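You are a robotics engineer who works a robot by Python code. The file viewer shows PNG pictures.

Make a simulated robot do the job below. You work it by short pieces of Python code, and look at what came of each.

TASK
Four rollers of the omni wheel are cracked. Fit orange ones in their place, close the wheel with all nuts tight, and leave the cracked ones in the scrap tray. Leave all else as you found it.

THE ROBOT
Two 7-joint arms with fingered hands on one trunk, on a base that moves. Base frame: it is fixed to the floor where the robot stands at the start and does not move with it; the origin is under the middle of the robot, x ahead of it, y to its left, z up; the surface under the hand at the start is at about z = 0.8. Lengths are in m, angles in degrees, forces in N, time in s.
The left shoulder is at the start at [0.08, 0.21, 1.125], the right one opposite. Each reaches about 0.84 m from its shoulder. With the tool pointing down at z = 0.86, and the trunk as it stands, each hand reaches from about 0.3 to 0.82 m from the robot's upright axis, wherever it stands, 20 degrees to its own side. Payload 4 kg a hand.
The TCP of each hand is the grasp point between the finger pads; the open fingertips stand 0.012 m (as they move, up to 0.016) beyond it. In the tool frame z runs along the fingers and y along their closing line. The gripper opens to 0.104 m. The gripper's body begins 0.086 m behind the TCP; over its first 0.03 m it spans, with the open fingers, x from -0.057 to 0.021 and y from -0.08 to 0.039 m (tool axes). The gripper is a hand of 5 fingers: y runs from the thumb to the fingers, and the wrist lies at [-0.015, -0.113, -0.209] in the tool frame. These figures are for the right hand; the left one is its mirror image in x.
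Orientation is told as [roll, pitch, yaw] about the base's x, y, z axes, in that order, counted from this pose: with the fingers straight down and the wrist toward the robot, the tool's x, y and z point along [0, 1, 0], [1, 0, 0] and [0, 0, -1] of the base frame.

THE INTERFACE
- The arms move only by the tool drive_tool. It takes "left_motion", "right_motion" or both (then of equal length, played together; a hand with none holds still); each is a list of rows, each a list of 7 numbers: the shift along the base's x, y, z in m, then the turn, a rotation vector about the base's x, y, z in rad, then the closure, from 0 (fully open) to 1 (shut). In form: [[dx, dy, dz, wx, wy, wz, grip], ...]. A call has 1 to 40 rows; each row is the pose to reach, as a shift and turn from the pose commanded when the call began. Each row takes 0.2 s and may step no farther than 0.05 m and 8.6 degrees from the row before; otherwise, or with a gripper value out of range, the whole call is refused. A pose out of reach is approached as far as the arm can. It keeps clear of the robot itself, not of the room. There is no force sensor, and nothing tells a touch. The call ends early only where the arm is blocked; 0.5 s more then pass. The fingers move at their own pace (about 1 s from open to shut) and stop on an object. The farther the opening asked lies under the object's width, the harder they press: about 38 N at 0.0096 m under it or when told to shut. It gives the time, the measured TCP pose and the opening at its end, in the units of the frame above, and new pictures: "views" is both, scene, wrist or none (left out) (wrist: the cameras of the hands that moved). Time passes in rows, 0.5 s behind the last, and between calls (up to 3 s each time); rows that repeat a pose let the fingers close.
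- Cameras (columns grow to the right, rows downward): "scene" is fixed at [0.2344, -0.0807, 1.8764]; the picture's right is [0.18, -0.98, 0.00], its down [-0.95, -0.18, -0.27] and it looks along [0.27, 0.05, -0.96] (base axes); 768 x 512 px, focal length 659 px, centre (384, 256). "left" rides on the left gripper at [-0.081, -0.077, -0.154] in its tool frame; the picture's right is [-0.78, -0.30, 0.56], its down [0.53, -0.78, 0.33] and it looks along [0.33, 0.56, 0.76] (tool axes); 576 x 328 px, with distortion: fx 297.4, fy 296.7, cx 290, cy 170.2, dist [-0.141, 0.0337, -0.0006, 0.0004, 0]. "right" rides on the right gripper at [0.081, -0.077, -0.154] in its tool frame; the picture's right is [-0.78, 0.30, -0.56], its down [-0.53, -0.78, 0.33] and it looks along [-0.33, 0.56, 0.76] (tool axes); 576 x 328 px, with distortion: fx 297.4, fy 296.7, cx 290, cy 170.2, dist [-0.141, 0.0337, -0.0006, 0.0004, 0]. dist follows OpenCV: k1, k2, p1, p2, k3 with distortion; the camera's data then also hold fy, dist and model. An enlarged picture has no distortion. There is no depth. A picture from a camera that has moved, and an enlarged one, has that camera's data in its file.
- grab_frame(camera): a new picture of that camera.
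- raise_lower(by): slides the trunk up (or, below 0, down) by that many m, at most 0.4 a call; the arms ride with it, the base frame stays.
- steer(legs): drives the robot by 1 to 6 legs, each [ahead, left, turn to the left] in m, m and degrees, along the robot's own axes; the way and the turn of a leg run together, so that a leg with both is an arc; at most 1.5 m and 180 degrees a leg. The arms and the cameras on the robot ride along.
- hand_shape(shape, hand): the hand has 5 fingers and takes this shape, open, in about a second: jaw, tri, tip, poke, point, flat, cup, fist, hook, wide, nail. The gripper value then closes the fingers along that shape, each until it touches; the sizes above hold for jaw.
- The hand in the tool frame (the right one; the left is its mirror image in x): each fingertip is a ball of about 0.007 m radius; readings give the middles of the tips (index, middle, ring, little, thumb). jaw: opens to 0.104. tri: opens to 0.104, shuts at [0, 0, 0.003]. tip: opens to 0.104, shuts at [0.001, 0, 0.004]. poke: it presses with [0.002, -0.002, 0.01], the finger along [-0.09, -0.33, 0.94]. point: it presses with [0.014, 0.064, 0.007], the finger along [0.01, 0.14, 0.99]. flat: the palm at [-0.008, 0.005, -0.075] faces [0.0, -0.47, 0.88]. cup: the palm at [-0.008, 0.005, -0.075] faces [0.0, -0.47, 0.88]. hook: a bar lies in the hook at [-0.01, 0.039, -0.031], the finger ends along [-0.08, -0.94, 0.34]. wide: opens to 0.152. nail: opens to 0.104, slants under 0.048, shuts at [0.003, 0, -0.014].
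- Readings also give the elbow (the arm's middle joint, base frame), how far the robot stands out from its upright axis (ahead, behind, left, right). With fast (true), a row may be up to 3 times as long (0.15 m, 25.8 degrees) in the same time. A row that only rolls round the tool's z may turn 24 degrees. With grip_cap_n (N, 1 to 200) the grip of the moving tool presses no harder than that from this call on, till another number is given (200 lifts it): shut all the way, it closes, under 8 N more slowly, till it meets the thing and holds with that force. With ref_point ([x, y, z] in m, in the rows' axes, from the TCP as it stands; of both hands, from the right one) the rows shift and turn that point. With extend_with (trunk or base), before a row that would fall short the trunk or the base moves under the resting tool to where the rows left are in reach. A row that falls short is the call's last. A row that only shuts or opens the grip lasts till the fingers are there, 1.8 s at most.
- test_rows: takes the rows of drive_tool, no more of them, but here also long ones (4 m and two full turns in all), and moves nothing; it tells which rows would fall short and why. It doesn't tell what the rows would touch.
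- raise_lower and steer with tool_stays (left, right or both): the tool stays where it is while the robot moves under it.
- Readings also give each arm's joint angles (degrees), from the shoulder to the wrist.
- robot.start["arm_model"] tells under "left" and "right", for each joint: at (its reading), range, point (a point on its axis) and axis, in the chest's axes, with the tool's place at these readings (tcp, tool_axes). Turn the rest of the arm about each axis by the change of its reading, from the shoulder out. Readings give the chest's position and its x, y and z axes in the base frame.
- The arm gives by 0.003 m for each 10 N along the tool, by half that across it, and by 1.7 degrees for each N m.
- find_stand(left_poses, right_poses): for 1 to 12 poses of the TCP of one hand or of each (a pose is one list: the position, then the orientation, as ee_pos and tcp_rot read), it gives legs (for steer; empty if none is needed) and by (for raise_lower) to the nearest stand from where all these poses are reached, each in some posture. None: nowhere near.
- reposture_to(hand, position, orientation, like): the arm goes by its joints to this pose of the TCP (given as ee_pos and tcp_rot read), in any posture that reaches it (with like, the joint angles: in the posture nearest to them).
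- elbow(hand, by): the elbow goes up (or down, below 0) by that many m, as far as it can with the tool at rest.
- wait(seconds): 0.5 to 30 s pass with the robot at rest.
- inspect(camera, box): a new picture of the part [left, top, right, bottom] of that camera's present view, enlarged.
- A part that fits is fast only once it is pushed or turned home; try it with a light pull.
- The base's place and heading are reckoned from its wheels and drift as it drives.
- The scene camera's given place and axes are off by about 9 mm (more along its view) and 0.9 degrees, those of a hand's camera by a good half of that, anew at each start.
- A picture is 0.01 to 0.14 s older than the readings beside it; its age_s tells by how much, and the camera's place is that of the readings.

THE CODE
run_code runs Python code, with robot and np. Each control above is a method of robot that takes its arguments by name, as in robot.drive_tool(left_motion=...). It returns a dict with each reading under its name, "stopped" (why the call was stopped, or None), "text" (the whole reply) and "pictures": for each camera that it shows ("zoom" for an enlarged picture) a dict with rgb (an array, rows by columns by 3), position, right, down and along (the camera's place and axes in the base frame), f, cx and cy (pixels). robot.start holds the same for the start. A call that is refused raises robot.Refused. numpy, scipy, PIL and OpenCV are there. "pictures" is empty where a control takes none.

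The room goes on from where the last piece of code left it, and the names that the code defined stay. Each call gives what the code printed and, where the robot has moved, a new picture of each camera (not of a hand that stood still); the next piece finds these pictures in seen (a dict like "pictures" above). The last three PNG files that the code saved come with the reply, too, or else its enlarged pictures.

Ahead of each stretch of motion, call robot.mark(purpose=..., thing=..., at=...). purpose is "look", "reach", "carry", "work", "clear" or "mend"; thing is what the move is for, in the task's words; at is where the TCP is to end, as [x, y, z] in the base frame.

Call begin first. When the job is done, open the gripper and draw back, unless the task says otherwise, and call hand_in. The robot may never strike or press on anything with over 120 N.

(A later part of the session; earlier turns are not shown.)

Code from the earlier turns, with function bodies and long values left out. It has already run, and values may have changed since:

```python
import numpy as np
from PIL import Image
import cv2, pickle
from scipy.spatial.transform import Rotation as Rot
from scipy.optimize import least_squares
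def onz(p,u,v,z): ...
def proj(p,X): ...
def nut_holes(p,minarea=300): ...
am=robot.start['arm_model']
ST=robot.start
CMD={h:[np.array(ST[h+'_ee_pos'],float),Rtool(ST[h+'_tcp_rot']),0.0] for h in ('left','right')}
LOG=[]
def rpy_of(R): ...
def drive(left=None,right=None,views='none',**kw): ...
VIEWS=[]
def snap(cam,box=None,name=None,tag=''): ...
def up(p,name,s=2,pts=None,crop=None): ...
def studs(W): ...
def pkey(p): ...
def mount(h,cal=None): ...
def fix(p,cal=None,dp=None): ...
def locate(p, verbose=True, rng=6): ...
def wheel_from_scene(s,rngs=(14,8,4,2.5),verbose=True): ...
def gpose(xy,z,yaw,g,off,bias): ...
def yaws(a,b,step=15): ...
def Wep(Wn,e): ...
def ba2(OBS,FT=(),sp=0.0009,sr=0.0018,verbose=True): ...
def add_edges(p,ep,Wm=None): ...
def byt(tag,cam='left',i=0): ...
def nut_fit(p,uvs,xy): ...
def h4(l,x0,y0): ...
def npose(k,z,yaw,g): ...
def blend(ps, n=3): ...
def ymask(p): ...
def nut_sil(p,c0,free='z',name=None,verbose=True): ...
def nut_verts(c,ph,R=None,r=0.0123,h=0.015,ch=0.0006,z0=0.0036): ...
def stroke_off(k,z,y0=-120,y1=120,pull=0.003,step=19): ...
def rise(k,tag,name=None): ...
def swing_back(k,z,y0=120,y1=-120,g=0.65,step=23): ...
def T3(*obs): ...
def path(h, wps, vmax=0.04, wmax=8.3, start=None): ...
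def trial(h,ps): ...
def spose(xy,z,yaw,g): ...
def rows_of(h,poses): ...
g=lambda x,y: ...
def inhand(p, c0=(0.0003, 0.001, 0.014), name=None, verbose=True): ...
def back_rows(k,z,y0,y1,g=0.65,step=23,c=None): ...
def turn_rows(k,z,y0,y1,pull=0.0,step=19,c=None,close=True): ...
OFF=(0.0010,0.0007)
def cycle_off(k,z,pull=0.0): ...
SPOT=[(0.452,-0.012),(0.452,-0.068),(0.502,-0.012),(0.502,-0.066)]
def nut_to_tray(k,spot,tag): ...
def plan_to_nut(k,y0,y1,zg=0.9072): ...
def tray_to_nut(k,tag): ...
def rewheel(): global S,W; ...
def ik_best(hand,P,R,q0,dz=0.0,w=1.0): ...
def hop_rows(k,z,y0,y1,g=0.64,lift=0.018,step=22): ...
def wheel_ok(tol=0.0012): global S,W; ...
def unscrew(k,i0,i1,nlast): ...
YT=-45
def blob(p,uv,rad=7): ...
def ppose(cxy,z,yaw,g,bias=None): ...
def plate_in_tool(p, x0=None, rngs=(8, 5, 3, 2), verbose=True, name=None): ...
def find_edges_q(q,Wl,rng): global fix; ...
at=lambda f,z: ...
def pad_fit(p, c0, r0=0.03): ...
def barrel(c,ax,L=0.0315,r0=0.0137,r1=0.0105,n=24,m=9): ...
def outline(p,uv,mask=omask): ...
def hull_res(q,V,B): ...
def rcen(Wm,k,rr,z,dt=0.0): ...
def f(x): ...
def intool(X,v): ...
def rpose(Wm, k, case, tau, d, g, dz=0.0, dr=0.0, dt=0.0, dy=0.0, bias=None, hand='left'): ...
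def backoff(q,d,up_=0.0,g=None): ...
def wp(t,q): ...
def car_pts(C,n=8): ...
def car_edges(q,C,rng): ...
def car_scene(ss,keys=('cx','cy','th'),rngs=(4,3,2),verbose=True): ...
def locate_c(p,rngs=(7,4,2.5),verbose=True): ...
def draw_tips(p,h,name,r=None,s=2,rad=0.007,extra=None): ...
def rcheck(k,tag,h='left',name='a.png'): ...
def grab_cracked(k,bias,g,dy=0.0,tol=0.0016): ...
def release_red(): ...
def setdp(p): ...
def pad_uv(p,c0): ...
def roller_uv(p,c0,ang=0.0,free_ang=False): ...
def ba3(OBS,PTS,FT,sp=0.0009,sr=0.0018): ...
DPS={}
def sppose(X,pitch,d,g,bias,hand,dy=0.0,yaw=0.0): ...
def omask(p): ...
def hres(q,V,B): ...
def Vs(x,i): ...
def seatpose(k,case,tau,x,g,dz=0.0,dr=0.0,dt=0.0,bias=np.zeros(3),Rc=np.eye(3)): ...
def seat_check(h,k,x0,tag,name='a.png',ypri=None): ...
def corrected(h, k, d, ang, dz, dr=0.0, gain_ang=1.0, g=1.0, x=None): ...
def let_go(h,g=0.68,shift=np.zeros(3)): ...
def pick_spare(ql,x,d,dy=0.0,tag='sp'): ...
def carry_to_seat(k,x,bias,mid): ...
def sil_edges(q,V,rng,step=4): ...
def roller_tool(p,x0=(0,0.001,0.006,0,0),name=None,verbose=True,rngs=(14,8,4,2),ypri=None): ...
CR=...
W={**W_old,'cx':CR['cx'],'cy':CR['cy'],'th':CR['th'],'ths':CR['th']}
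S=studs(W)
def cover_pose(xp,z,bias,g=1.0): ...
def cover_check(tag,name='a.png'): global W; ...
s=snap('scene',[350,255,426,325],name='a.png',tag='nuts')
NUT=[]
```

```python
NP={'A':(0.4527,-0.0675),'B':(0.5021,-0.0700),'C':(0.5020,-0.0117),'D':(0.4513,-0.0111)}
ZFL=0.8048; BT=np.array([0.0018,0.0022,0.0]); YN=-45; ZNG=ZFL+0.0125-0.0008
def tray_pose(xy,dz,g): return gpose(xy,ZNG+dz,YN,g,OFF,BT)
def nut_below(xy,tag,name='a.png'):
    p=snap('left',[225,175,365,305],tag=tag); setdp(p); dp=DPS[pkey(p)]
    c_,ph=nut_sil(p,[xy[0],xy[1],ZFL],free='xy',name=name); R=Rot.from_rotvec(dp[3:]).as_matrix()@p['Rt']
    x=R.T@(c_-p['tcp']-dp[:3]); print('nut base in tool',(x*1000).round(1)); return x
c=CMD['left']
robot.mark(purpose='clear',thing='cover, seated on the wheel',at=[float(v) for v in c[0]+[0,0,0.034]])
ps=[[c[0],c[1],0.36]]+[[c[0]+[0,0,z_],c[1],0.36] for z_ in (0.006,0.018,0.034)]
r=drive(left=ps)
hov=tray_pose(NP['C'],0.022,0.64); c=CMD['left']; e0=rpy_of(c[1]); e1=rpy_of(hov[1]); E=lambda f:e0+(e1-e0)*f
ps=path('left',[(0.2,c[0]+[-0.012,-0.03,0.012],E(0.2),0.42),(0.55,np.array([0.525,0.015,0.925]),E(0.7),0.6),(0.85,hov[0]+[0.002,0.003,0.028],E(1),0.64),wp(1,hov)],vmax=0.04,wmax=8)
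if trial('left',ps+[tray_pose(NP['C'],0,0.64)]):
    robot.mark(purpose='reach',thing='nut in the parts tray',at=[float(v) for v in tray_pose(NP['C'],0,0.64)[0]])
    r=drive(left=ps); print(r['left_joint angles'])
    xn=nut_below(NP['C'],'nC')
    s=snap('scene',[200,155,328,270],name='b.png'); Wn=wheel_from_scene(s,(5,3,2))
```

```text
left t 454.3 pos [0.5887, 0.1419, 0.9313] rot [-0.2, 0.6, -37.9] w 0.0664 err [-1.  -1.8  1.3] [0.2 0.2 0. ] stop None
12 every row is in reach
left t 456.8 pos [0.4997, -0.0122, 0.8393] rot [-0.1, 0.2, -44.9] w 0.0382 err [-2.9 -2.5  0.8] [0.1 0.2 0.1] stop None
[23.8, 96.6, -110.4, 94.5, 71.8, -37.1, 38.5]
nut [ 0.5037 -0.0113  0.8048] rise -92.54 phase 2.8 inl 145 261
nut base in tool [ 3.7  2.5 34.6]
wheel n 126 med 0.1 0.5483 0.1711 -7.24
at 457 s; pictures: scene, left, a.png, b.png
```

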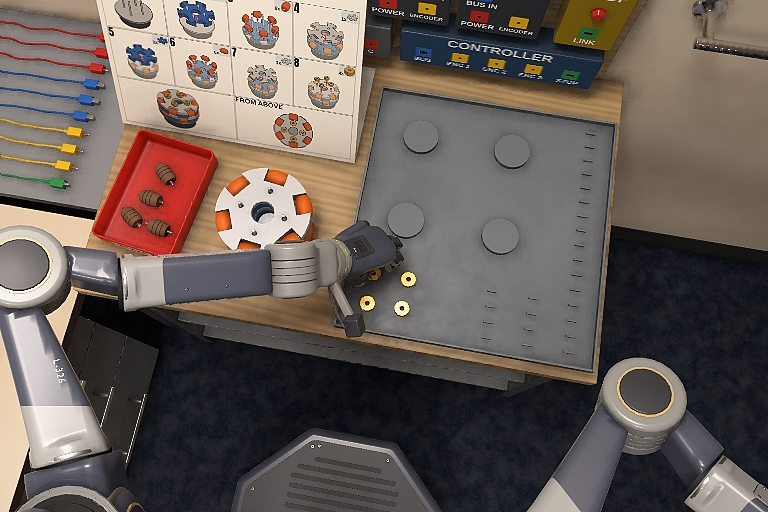

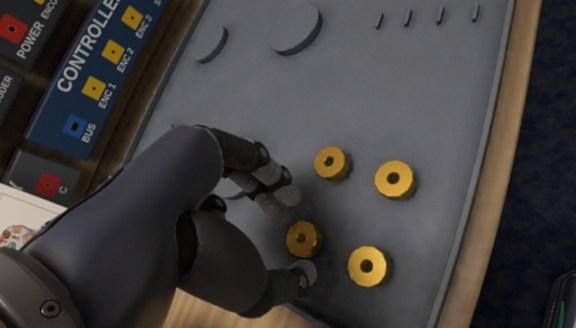

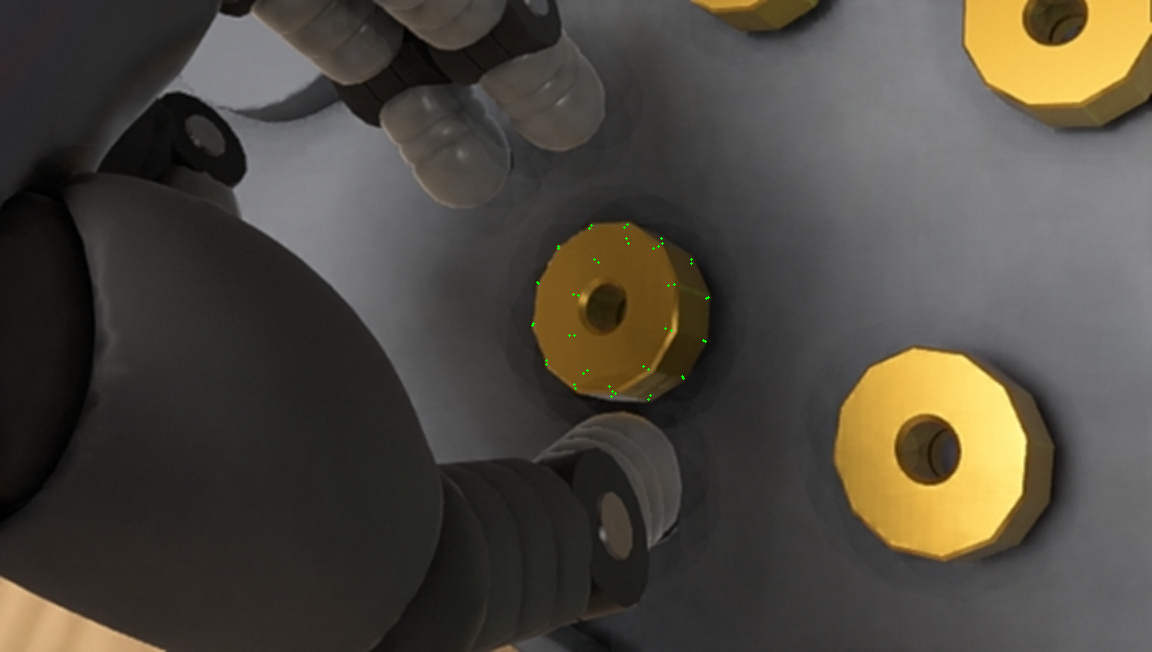

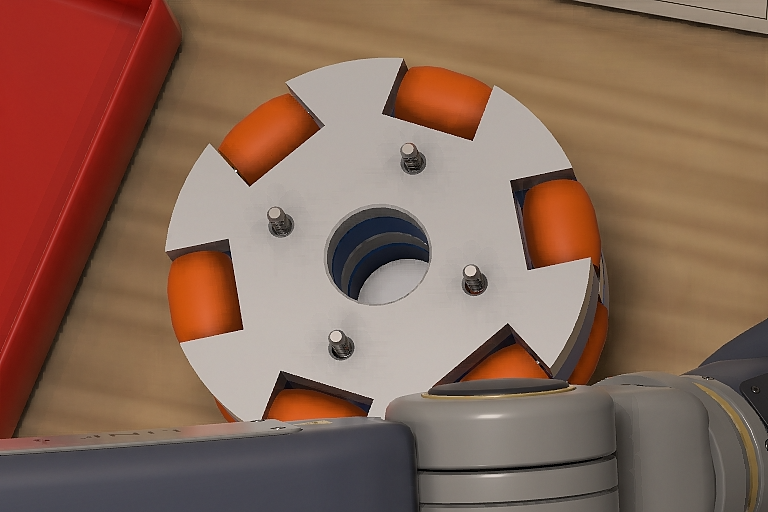

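```python
tips=np.array([onz(fix(s),*blob(s,uv),W['zs']) for uv in proj(fix(s),S)]); print((tips-S)[:,:2].round(4)*1000)
W={**Wn,'ths':CR['th']}; S=studs(W); print(((tips-S)[:,:2]*1000).round(2))
def take_nut(xy,xn,tag):
    q=tray_pose(xy,0,0.64); corr=q[1]@np.array([xn[0]-0.0005,xn[1]-0.0007,0])*0.65; corr=np.clip(corr,-0.003,0.003); P=q[0]+corr
    r=drive(left=[[P+[0,0,z_],q[1],0.64] for z_ in (0.013,0.005,0.001,0.0)])
    x=nut_below(xy,tag)
    if abs(x[0]-0.0005)>0.0028 or abs(x[1]-0.0007)>0.003: print('off'); return None
    r=drive(left=[[P,q[1],1.0]],grip_cap_n=10); print(r['left_fingertips'])
    p1=snap('left',[235,185,345,285],tag=tag); return inhand(p1,(0.0003,0.001,0.013),name='b.png')
xi=take_nut(NP['C'],xn,'nC')
```

```text
[[ 0.5  0.5]
 [ 0.   0.2]
 [-0.  -0.5]
 [ 0.4 -0.3]]
[[ 0.44  0.17]
 [-0.04 -0.04]
 [-0.05 -0.78]
 [ 0.41 -0.53]]
left t 457.8 pos [0.5032, -0.0113, 0.8182] rot [0.0, 0.1, -44.9] w 0.038 err [-1.7 -2.2  1.7] [0.1 0.1 0.1] stop None
nut [ 0.5036 -0.0116  0.8048] rise -92.54 phase 3.7 inl 167 306
nut base in tool [-0.1  0.1 13.5]
left t 459.1 pos [0.5027, -0.0125, 0.8184] rot [-0.3, -0.2, -44.9] w 0.018 err [-2.2 -3.4  1.9] [-0.4  0.1  0.1] stop None
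[[-0.009, 0.0152, 0.0037], [0.0095, 0.0136, 0.0041], [0.0243, -0.0067, -0.0543], [0.0359, -0.0079, -0.0619], [0.0006, -0.019, 0.0027]]
in hand [ 0.8  0.2 14.4] phase 18.8 tilt [ 1.3 -2.7] inl 250 384
at 459 s; pictures: scene, left, a.png, b.png
```

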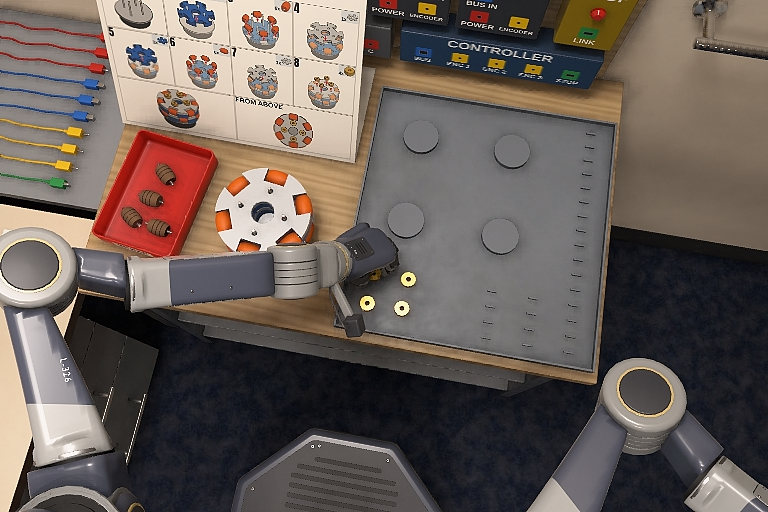

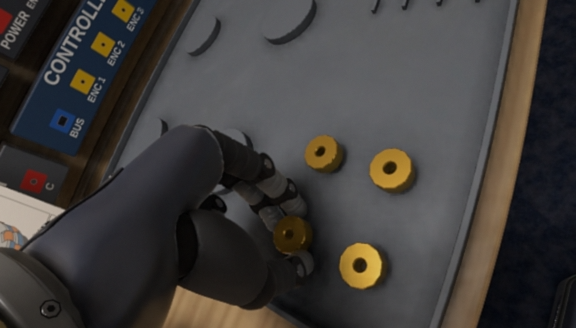

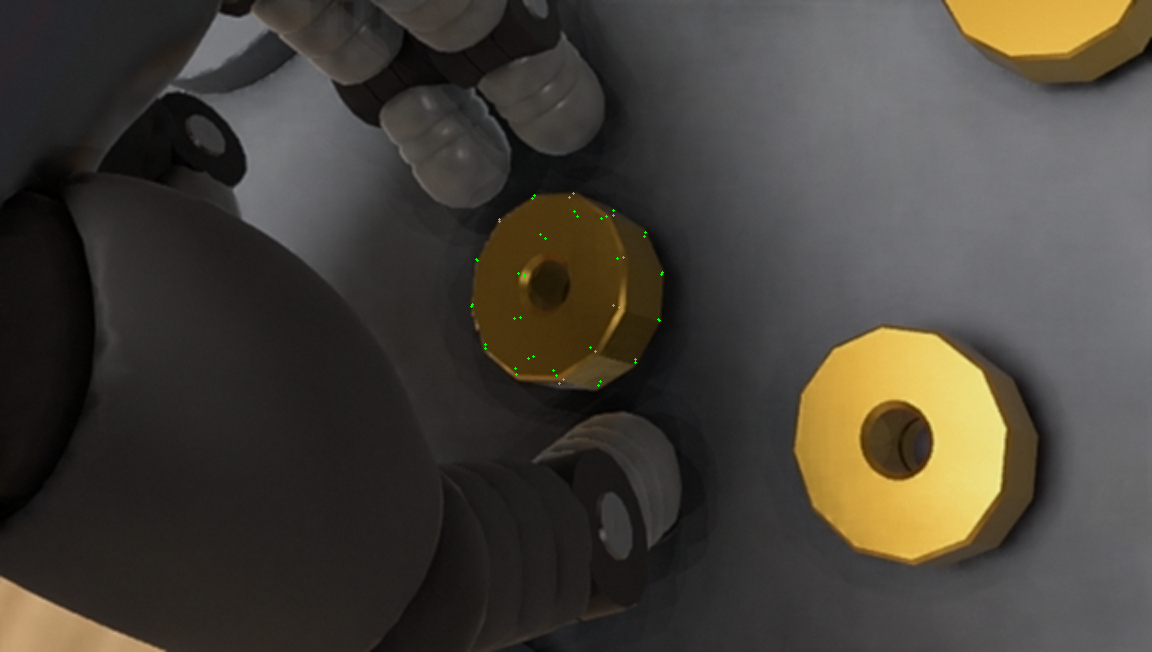

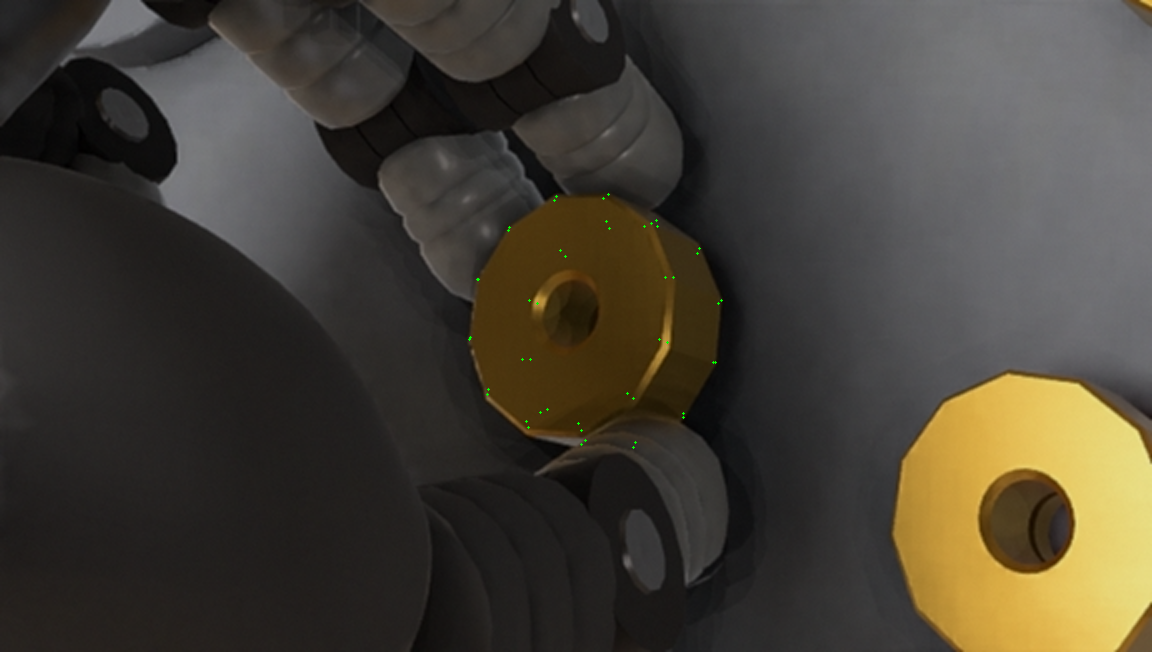

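```python
YR={0:(-116,94),1:(-120,96),2:(-122,102),3:(-122,102)}
W={**W,'cx':W['cx']+0.0001,'cy':W['cy']-0.0002}; S=studs(W)
def nut_over(k,tag,zin,name='a.png'):
    # the held nut's base relative to stud k, from the hand camera
    p=snap('left',[215,150,445,328],tag=tag); dp=locate(p,False); R=Rot.from_rotvec(dp[3:]).as_matrix()@p['Rt']; P=p['tcp']+dp[:3]
    p1=snap('left',[235,185,345,285],tag=tag); x=inhand(p1,(0.0005,0.001,zin))
    zb=P[2]-(zin+x[1])/2
    c_,ph=nut_sil(p1,[S[k,0],S[k,1],zb],free='xy',verbose=False)
    up(p1,name,2,proj(fix(p1),np.vstack([nut_verts(c_,ph),[[S[k,0],S[k,1],z_] for z_ in np.linspace(W['z'],W['zs'],8)]])))
    o=c_[:2]-S[k,:2]; print('nut - stud mm',(o*1000).round(1),'base over cover',round((zb-W['z'])*1000,1),'true-cmd',((P-CMD['left'][0])*1000).round(1),'phase',round(ph,1))
    return o,zb,x
def carry_nut(k,zin,tag):
    y1=YR[k][1]; c=CMD['left']; hov=npose(k,W['zs']+0.0042+zin-0.001,y1,1.0); c2=c[0]*[1,1,0]; m=hov[0]*[1,1,0]; at=lambda f,z:c2+(m-c2)*f+[0,0,z]; Y=lambda f:(0,0,YN+(y1-YN)*f)
    lift=[[c[0]+[0,0,z_],c[1],1.0] for z_ in (0.003,0.011)]
    ps=lift+path('left',[(0.18,at(0.05,0.89),Y(0.16),1),(0.42,at(0.35,0.945),Y(0.43),1),(0.85,at(0.98,0.948),Y(0.9),1),(1,hov[0],Y(1),1)],vmax=0.04,wmax=8.4,start=lift[-1])
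    if not trial('left',ps): return None
    robot.mark(purpose='carry',thing='nut onto its stud',at=[float(v) for v in hov[0]-[0,0,0.0125]])
    r=drive(left=ps); print(r['left_joint angles'])
    return nut_over(k,tag,zin)
o,zb,xi=carry_nut(2,0.0138,'m2a')
```

```text
24 every row is in reach
left t 464.3 pos [0.5141, 0.1741, 0.9269] rot [0.2, -0.4, 102.0] w 0.0177 err [-1.7 -2.6 -0.3] [0.3 0.3 0. ] stop None
[13.7, 107.9, -112.0, 70.7, 97.6, -109.5, 151.5]
in hand [ 1.2  1.7 15.3] phase 15.1 tilt [-4.2 -0.2] inl 240 370
nut - stud mm [ 0.8 -1. ] base over cover 15.4 true-cmd [-1.1 -3.   0.1] phase 28.8
at 464 s; pictures: scene, left, a.png
```

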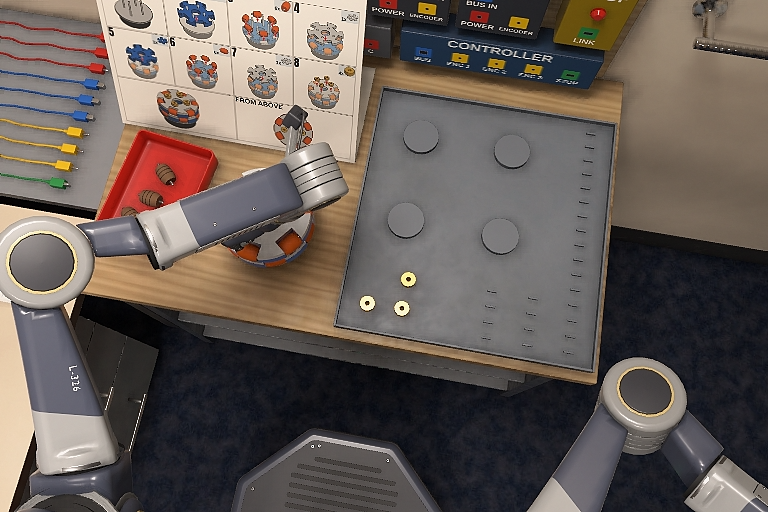

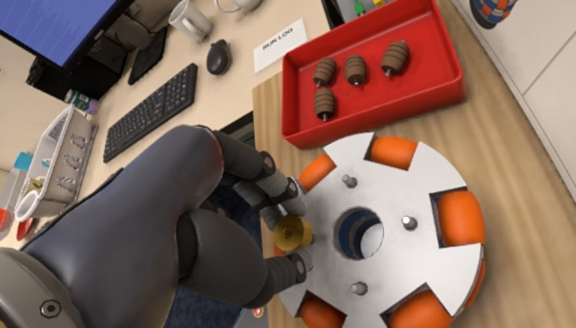

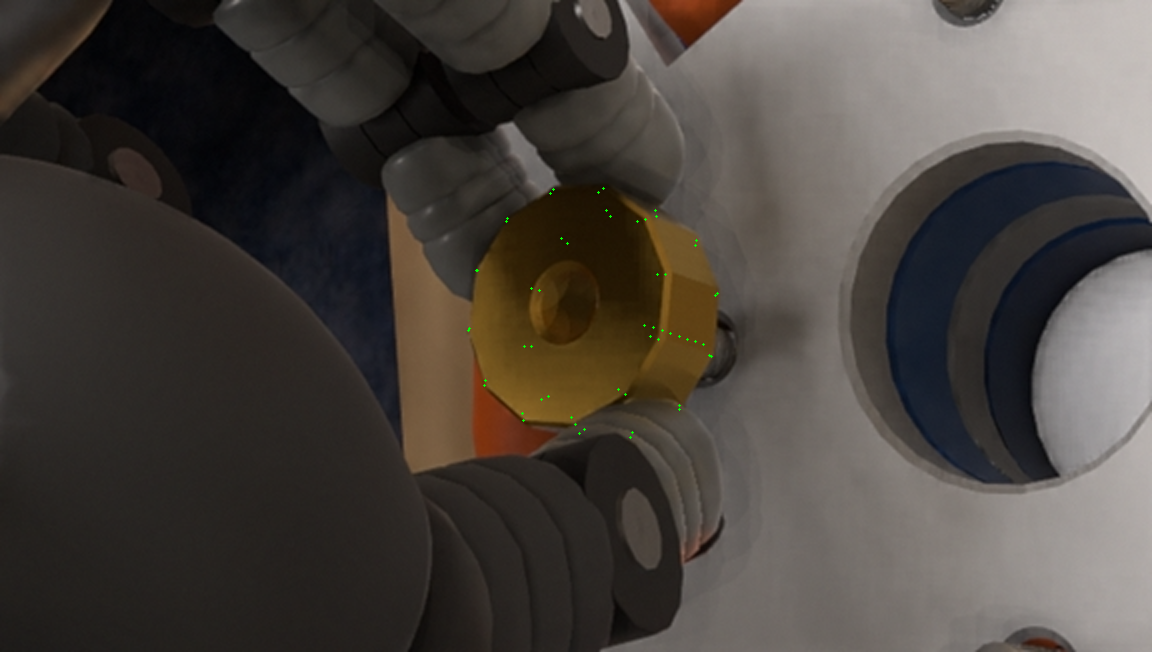

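```python
c=CMD['left']; sh=np.array([-0.0004,0.0005,0])
r=drive(left=[[c[0]+sh+[0,0,-z_],c[1],1.0] for z_ in (0.001,0.0025,0.004,0.006)])
o,zb,xi=nut_over(2,'m2b',0.0145)
```

```text
left t 465.6 pos [0.5136, 0.1756, 0.9206] rot [0.2, -0.2, 101.8] w 0.0171 err [-1.8 -1.6 -0.6] [ 0.2  0.2 -0.2] stop None
in hand [ 0.6  1.9 15.4] phase 16.1 tilt [-5.1 -0.3] inl 242 447
nut - stud mm [0.4 1.4] base over cover 9.1 true-cmd [-1.5 -1.6  0.2] phase 0.7
at 466 s; pictures: scene, left, a.png
```

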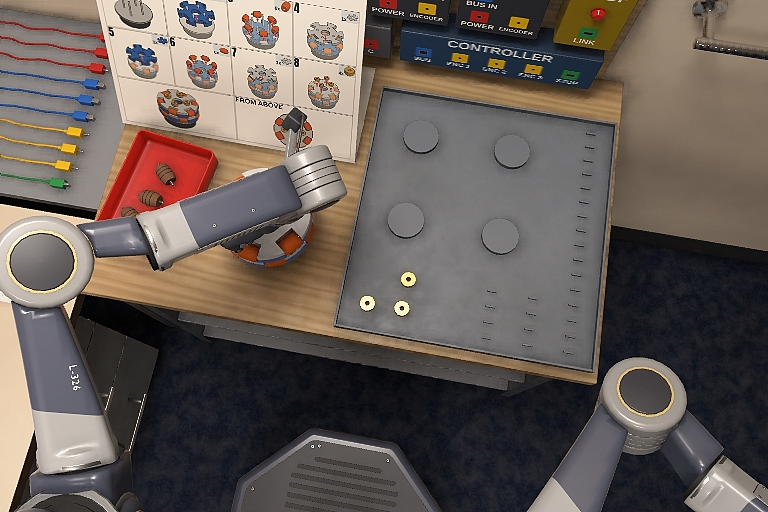

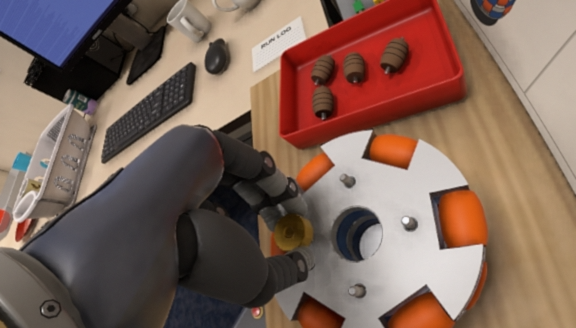

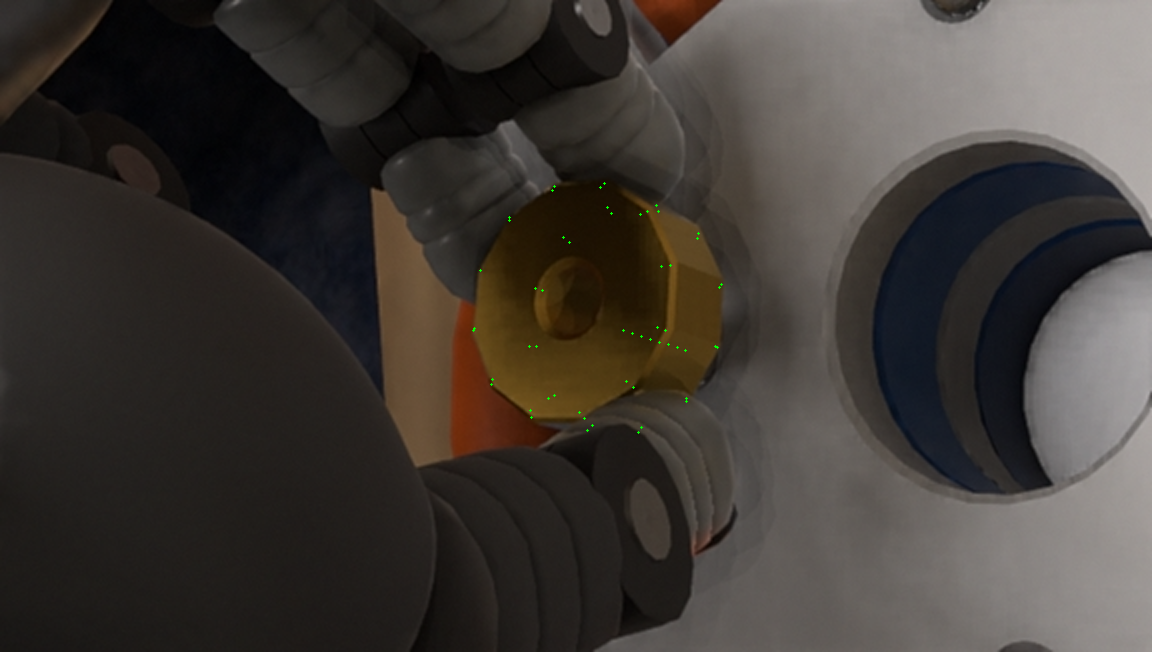

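```python
c=CMD['left']; sh=np.array([-0.0001,-0.0007,0])
r=drive(left=[[c[0]+sh+[0,0,-z_],c[1],1.0] for z_ in (0.002,0.004,0.0053)]); print(r['left_fingertips'])
o,zb,xi=nut_over(2,'m2c',0.0145)
c_,ph=rise(2,'m2c')
```

```text
left t 466.5 pos [0.5146, 0.1757, 0.9197] rot [0.2, -0.3, 101.8] w 0.017 err [-0.7 -0.8  3.8] [ 0.3  0.3 -0.2] stop None
[[-0.009, 0.0152, 0.0037], [0.0086, 0.0132, 0.0025], [0.025, -0.0041, -0.0647], [0.0373, -0.0051, -0.0709], [-0.0012, -0.0183, 0.0028]]
in hand [ 0.5  1.6 13.8] phase 14.0 tilt [-5.7 -3.9] inl 213 359
nut - stud mm [-0.3  1. ] base over cover 7.5 true-cmd [-1.6 -1.4  3.1] phase 27.1
stud in tool [0.8 0.7 8.8] nut [0.5128 0.1756 0.9058] rise 8.5 phase 21.8 inl 76 359
at 466 s; pictures: scene, a.png
```

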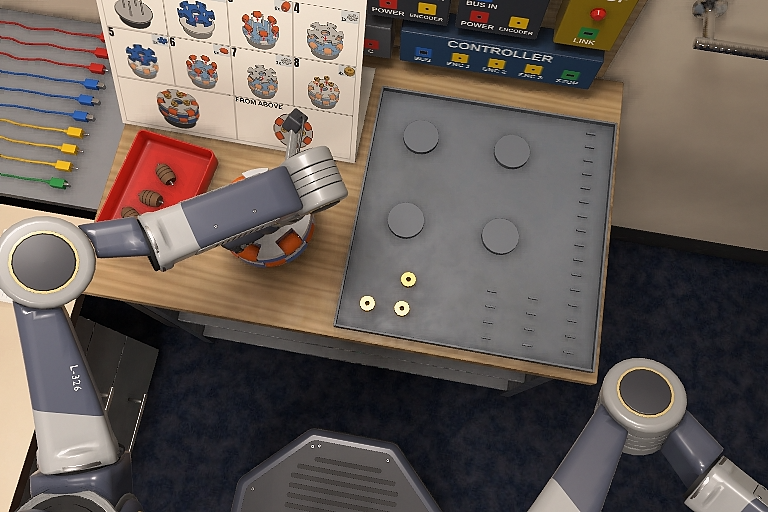

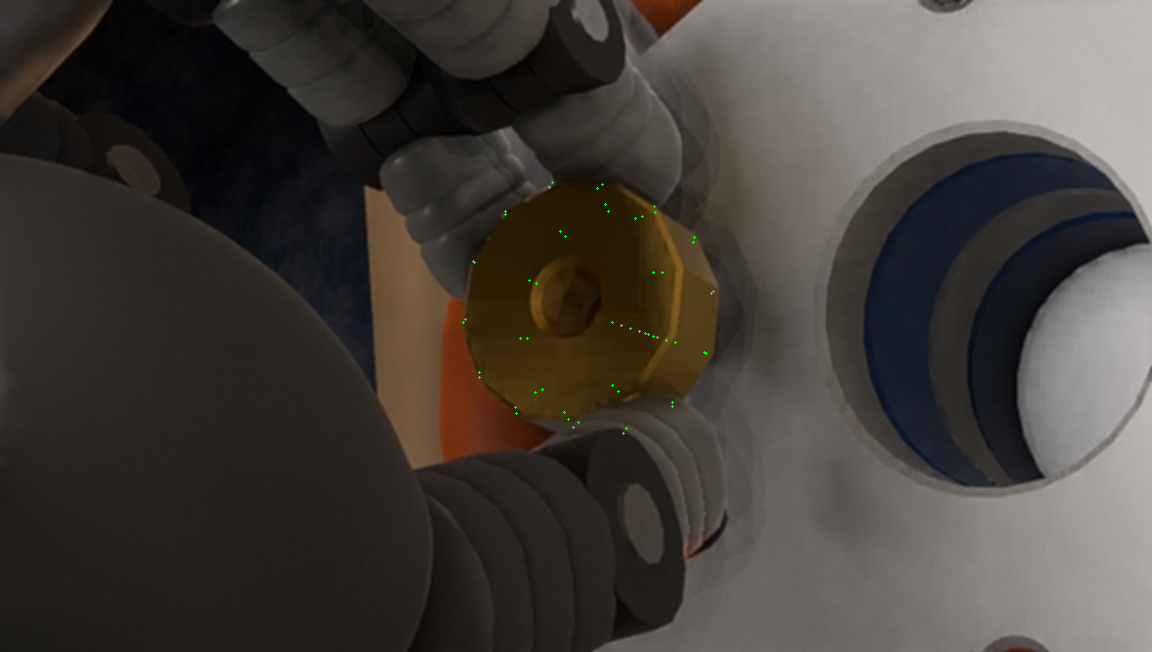

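```python
c=CMD['left']; y1=YR[2][1]
robot.mark(purpose='mend',thing='nut cocked on its stud',at=[float(v) for v in npose(2,0.9132,y1,0.68)[0]])
r=drive(left=[[c[0]+[0,0,0.002],c[1],0.68],npose(2,0.916,y1,0.68),npose(2,0.9132,y1,0.68)])
c_,ph=rise(2,'m2d'); p1=VIEWS[-1]; up(p1,'a.png',2,proj(fix(p1),nut_verts(c_,ph)))
```

```text
left t 467.5 pos [0.5137, 0.1762, 0.9135] rot [0.3, -0.3, 101.8] w 0.0316 err [-2.1 -0.5  0.3] [ 0.2  0.4 -0.2] stop None
stud in tool [1.4 1.  3.3] nut [0.5128 0.1756 0.9006] rise 3.26 phase 27.9 inl 141 370
at 467 s; pictures: scene, left, a.png
```

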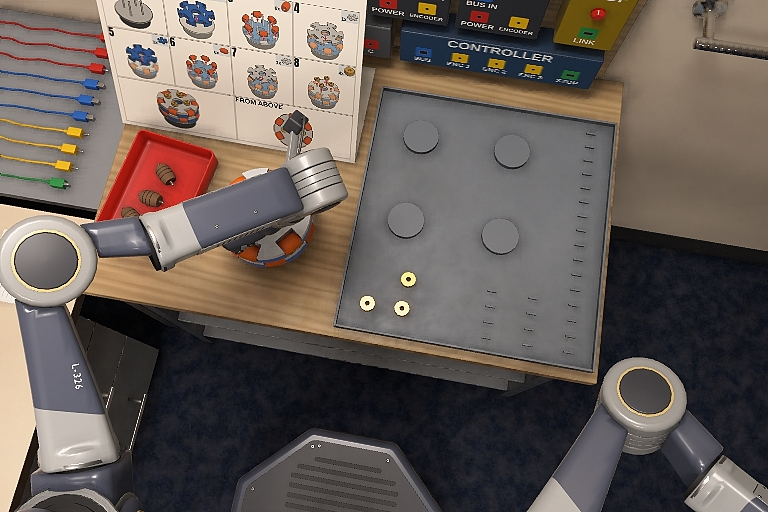

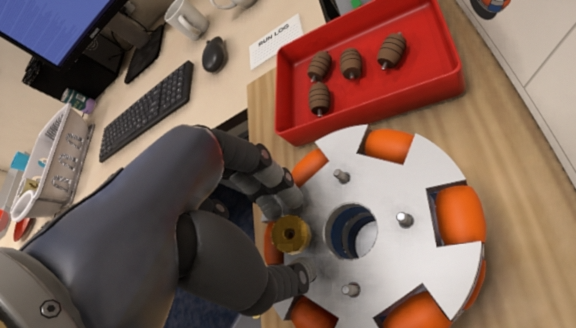

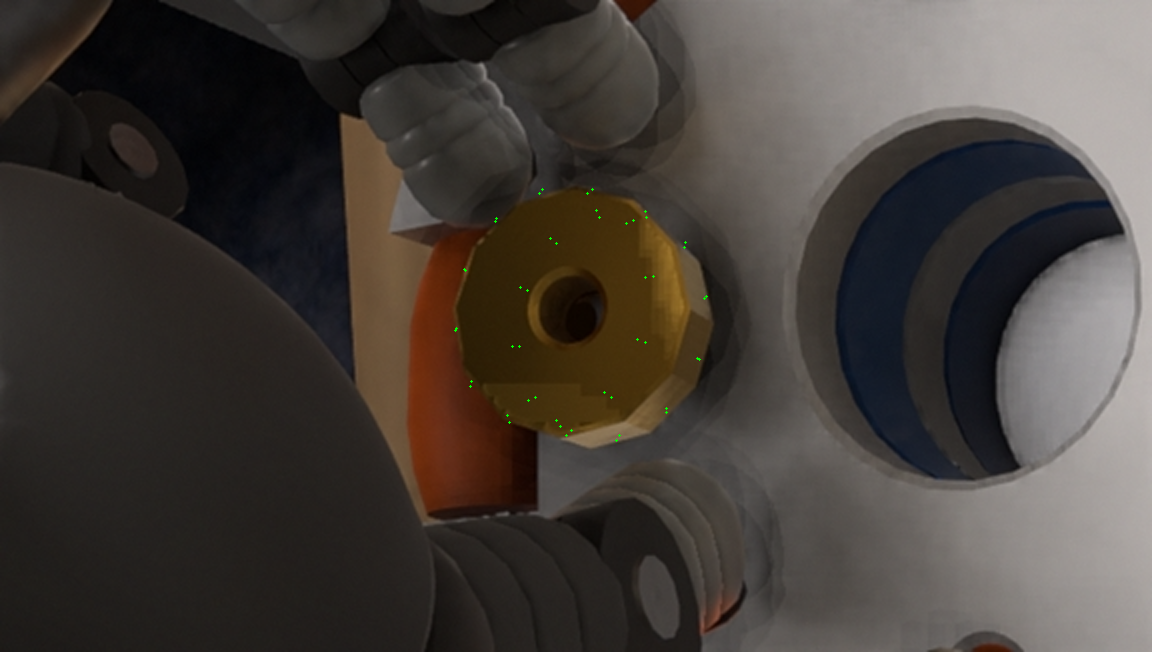

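```python
p2=snap('left',[255,207,335,263],tag='m2d'); up(p2,'a.png',2)
old=[v for v in VIEWS if v['tag'] in ('n1_8','n1up','n3_6','n0_7','n2_7','n2up') and v['cam']=='left']
print([(v['id'],v['tag'],round(v['f'])) for v in old])
sel=[v for v in old if v['f']>900]
ims=[cv2.resize(v['rgb'][40:290,170:450],None,fx=1.5,fy=1.5,interpolation=cv2.INTER_CUBIC) for v in sel[:6]]
while len(ims)<6: ims.append(ims[0]*0)
Image.fromarray(np.vstack([np.hstack(ims[:3]),np.hstack(ims[3:])])).save('b.png'); print([v['tag'] for v in sel])
```

```text
[(60, 'n2_7', 504), (61, 'n2_7', 938), (63, 'n2up', 504), (64, 'n2up', 938), (93, 'n3_6', 504), (94, 'n3_6', 938), (115, 'n0_7', 504), (116, 'n0_7', 938), (154, 'n1_8', 504), (155, 'n1_8', 938), (156, 'n1up', 938)]
['n2_7', 'n2up', 'n3_6', 'n0_7', 'n1_8', 'n1up']
at 467 s; pictures: a.png, b.png
```

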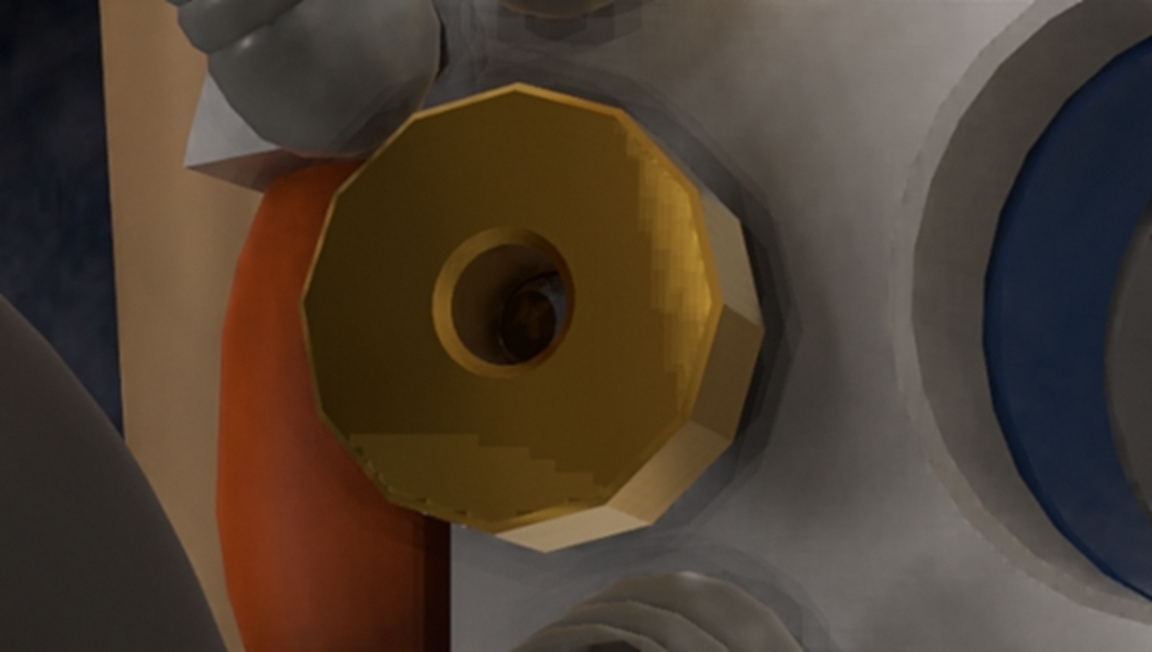

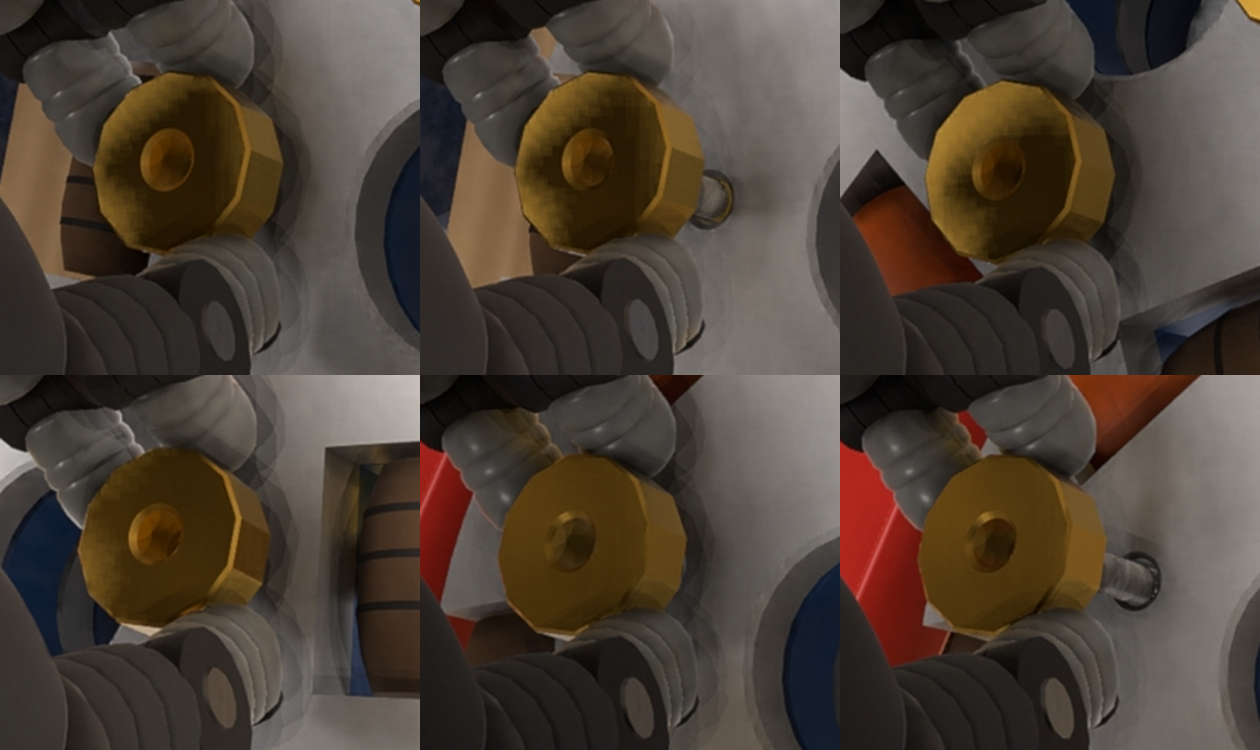

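```python
top=np.array([(516,85),(619,108),(695,188),(723,304),(692,421),(609,505),(497,533),(386,500),(320,413),(301,300),(334,190),(413,115)],float)
bot={2:(739,220),3:(765,329),4:(734,442),5:(651,525),6:(545,552)}
q=fix(p2); uv=(np.vstack([top,np.array(list(bot.values()),float)])+0.5)/2-0.5
def model(x,r=0.0123):
    R=Rot.from_rotvec([x[3],x[4],0]).as_matrix(); a=x[5]-np.radians(30)*np.arange(12)
    V=np.c_[r*np.cos(a),r*np.sin(a),np.full(12,0.0144)]; Vb=V[list(bot)].copy(); Vb[:,2]=x[6]
    return np.vstack([V,Vb])@R.T+x[:3],R
best=None
for a0 in np.radians(np.arange(0,360,60)):
    so=least_squares(lambda x:np.r_[(proj(q,model(x)[0])-uv).ravel(),(x[6]-0.0042)/0.0002],[S[2,0],S[2,1],0.905,0.0,0.2,a0,0.0042],x_scale=[.001]*3+[.05]*3+[.001])
    if best is None or so.cost<best.cost: best=so
x=best.x; R=model(x)[1]; print('rms',np.sqrt(np.mean(best.fun**2)).round(2),'base - stud foot',((x[:3]-[S[2,0],S[2,1],W['z']])*1000).round(1),'axis',R[:,2].round(3),'tilt',np.degrees(np.arccos(R[2,2])).round(1),x[6])
print('stud tip in nut frame',(R.T@(S[2]-x[:3])*1000).round(1))
Rt=p2['Rt']; dp=DPS[pkey(p2)]; P=p2['tcp']+dp[:3]; print('axis in tool',(Rt.T@R[:,2]).round(3),'head centre in tool',(Rt.T@(x[:3]+R[:,2]*0.0093-P)*1000).round(1), ST['left_fingertips'])
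up(p2,'a.png',2,proj(q,np.vstack([model(x)[0],S[2:3],[S[2]+[0.0022*np.cos(a),0.0022*np.sin(a),0] for a in np.linspace(0,6.28,16)]])))
```

```text
rms 0.95 base - stud foot [-0.1 -0.8  7. ] axis [ 0.287 -0.092  0.953] tilt 17.6 0.00439827051119181
stud tip in nut frame [-1.6  1.3  5.5]
axis in tool [-0.257 -0.144 -0.956] head centre in tool [-0.8 -1.1  0.3] [[-0.0092, 0.0245, 0.0041], [0.0083, 0.023, 0.0028], [0.0244, -0.0055, -0.0613], [0.038, -0.0067, -0.0666], [-0.0001, -0.0237, 0.0034]]
at 467 s; pictures: a.png
```

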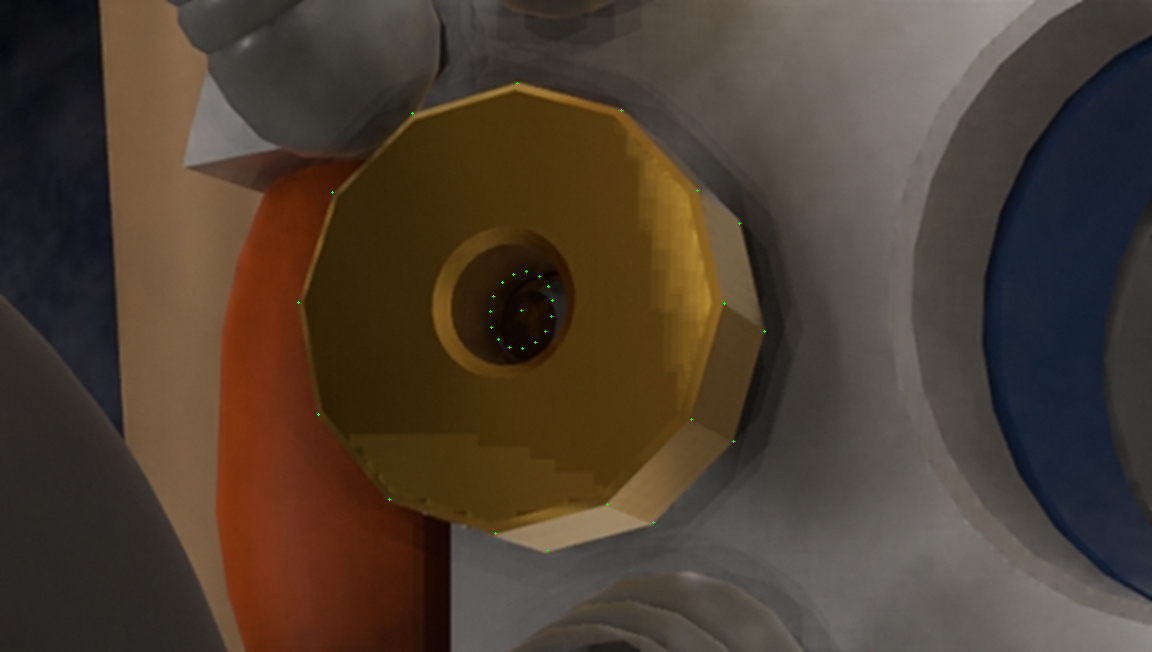

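```python
from scipy.ndimage import map_coordinates
def nut_edges_model(x,cam_pos,NM):
    # x: base xyz, tilt (rotvec xy), phase(rad); z-up frame. returns points, tangents on visible edges
    R=Rot.from_rotvec([x[3],x[4],0]).as_matrix(); a=x[5]+np.radians(30)*np.arange(13); r=NM['r']
    ring=lambda rr,z:np.c_[rr*np.cos(a),rr*np.sin(a),np.full(13,z)]
    return R,ring(r,NM['zt']),ring(r,NM['zb']),ring(r-NM['ch'],0.015)
NM=dict(r=0.0123,zt=0.0144,zb=0.0042,ch=0.0006,rh=0.0043)
def nut_samples(x,cam_pos):
    R,T_,B_,TI=nut_edges_model(x,cam_pos,NM); v=R.T@(cam_pos-x[:3]-R[:,2]*0.009); P=[];D=[];kind=[]
    for i in range(12):
        n=(T_[i]+T_[i+1])*[1,1,0]; n/=np.linalg.norm(n); front=n@v/np.linalg.norm(v)-0.06
        for f in (0.25,0.5,0.75):
            d_=T_[i+1]-T_[i]; d_/=np.linalg.norm(d_)
            if front>0.12:
                P.append(B_[i]+(B_[i+1]-B_[i])*f); D.append(d_); kind.append(0)
                P.append((T_[i]+(T_[i+1]-T_[i])*f+TI[i]+(TI[i+1]-TI[i])*f)/2); D.append(d_); kind.append(1)
            elif front<0: P.append(T_[i]+(T_[i+1]-T_[i])*f); D.append(d_); kind.append(0)
    for b in np.linspace(0,2*np.pi,20,endpoint=False):
        P.append([NM['rh']*np.cos(b),NM['rh']*np.sin(b),0.015]); D.append([-np.sin(b),np.cos(b),0]); kind.append(2)
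    return np.array(P),np.array(D),np.array(kind)
def nut_pose(q,x0,zpri=None,rngs=(5,3,2,1.5),name=None,p=None):
    im=cv2.GaussianBlur(q['rgb'].astype(np.float32),(0,0),0.9); x=np.array(x0,float); sc=q['f']/938
    tr=lambda x,P:P@Rot.from_rotvec([x[3],x[4],0]).as_matrix().T+x[:3]
    for rg in rngs:
        P,D,kind=nut_samples(x,q['position']); a0=x[5]; uv=proj(q,tr(x,P)); tg=proj(q,tr(x,P+D*1e-4))-uv; tg/=np.linalg.norm(tg,axis=1)[:,None]; n=np.c_[-tg[:,1],tg[:,0]]
        ss=np.arange(-rg,rg+.01,0.25)*sc*1.3; pts=[];idx=[]
        for i in range(len(P)):
            prof=np.mean([np.stack([map_coordinates(im[...,c],[uv[i,1]+n[i,1]*ss+tg[i,1]*w,uv[i,0]+n[i,0]*ss+tg[i,0]*w],order=1,mode='nearest') for c in range(3)],1) for w in (-2,0,2)],0)
            g=np.linalg.norm(np.gradient(prof,axis=0),axis=1)/(ss[1]-ss[0]); j=np.argmax(g)
            if 0<j<len(ss)-1 and g[j]>2.0: pts.append(uv[i]+n[i]*ss[j]); idx.append(i)
        pts=np.array(pts); idx=np.array(idx); w=np.where(kind[idx]==0,1.0,0.6)
        def res(y):
            Pz=P[idx]@Rot.from_euler('z',y[5]-a0).as_matrix().T
            Pz=np.where((kind[idx]==2)[:,None],P[idx],Pz)
            e=((proj(q,tr(y,Pz))-pts)*n[idx]).sum(1)*w/sc
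            return np.r_[e,0 if zpri is None else (y[2]-zpri[0])/zpri[1]*0.5]
        so=least_squares(res,x,loss='soft_l1',f_scale=0.5,x_scale=[.001]*3+[.05]*3); x=so.x
    if name: up(q,name,2,proj(q,tr(x,nut_samples(x,q['position'])[0])))
    return x,np.median(abs(so.fun[:-1])),len(idx),np.mean(np.minimum(abs(so.fun[:-1]),1.5))
FZ=np.diag([1,-1,-1.])
def tool_view(p):
    # the camera in a z-up copy of the tool frame (x, -y, -z)
    t,A=mount(p['cam']); q=dict(p); q['position']=FZ@t; q['right'],q['down'],q['along']=(FZ@A).T; return q
def nut_tool(p,zin=0.0135,sz=0.001,name=None,verbose=True,tilts=((0,0),(0.1,0),(-0.1,0),(0,0.1),(0,-0.1))):
    xi=inhand(p,(0.0005,0.001,zin),verbose=False); q=tool_view(p); out=[]
    for t_ in tilts:
        hc=np.array([xi[0],-(0.001+xi[5]),-xi[1]+0.0093]); R=Rot.from_rotvec([*t_,0]).as_matrix()
        out.append(nut_pose(q,np.r_[hc-R[:,2]*0.0093,t_,np.radians(xi[2])],zpri=(-zin,sz)))
    x,med,n,cost=min(out,key=lambda o:o[3]-o[2]*0.004)
    if name: nut_pose(q,x,zpri=(-zin,sz),rngs=(1.5,),name=name)
    ax=FZ@Rot.from_rotvec([x[3],x[4],0]).as_matrix()[:,2]; b=FZ@x[:3]
    if verbose: print('nut in tool: base',(b*1000).round(1),'lean (x,y) deg',np.degrees(ax[:2]).round(1),'phase',round(np.degrees(x[5])%30,1),'med',round(med,2),n)
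    return b,ax,x
for v in VIEWS:
    if v['cam']=='left' and 930<v['f']<945 and v['tag'] in ('n2_6','n2_7','n2up','n3_5','n3up','n0_6','n0up','n1_7','n1up','nC','m2a','m2b','m2c'):
        print(v['id'],v['tag'],end=' '); nut_tool(v,name={'nC':'a.png','m2a':'b.png','m2c':'c.png'}.get(v['tag']))
```

```text
58 n2_6 nut in tool: base [ 1.4  1.6 13.6] lean (x,y) deg [-1.7 -0.3] phase 14.1 med 0.29 62
61 n2_7 nut in tool: base [ 0.5  2.1 13.5] lean (x,y) deg [-2.7 -1.6] phase 9.0 med 0.3 66
64 n2up nut in tool: base [ 0.   1.8 13.2] lean (x,y) deg [-2.  -1.2] phase 10.0 med 0.28 59
92 n3_5 nut in tool: base [ 2.5  1.7 13.6] lean (x,y) deg [-0.8 -0.8] phase 19.5 med 0.19 58
96 n3up nut in tool: base [ 2.   0.9 13.2] lean (x,y) deg [-0.7 -0.7] phase 7.7 med 0.22 65
97 n3up nut in tool: base [ 1.  -0.3 11.5] lean (x,y) deg [0.3 0.3] phase 8.6 med 0.36 56
114 n0_6 nut in tool: base [ 3.2  1.7 12.9] lean (x,y) deg [-1.2 -0.7] phase 28.4 med 0.31 57
118 n0up nut in tool: base [ 0.8  1.3 12. ] lean (x,y) deg [-3.1  0.1] phase 20.3 med 0.34 54
119 n0up nut in tool: base [ 1.5  0.4 11.4] lean (x,y) deg [-2.7  1.8] phase 13.3 med 0.26 56
152 n1_7 nut in tool: base [ 3.   1.2 14. ] lean (x,y) deg [-0.7 -0.6] phase 11.3 med 0.2 66
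156 n1up nut in tool: base [ 3.1  1.6 13. ] lean (x,y) deg [-2.9  0.6] phase 14.0 med 0.32 51
330 nC nut in tool: base [ 1.1  1.3 14.6] lean (x,y) deg [-2.3 -5.5] phase 16.9 med 0.27 48
332 m2a nut in tool: base [ 0.2  1.1 13.8] lean (x,y) deg [-0.2 -0.9] phase 16.9 med 0.25 59
334 m2b nut in tool: base [-0.3  1.1 13.8] lean (x,y) deg [-0.8 -0.8] phase 20.1 med 0.21 59
336 m2c nut in tool: base [ 0.9  1.3 12.8] lean (x,y) deg [-6.9 -2. ] phase 18.0 med 0.26 52
338 m2c nut in tool: base [ 0.9  1.2 12.7] lean (x,y) deg [-7.  -1.8] phase 18.4 med 0.23 53
at 467 s; pictures: a.png, b.png, c.png
```

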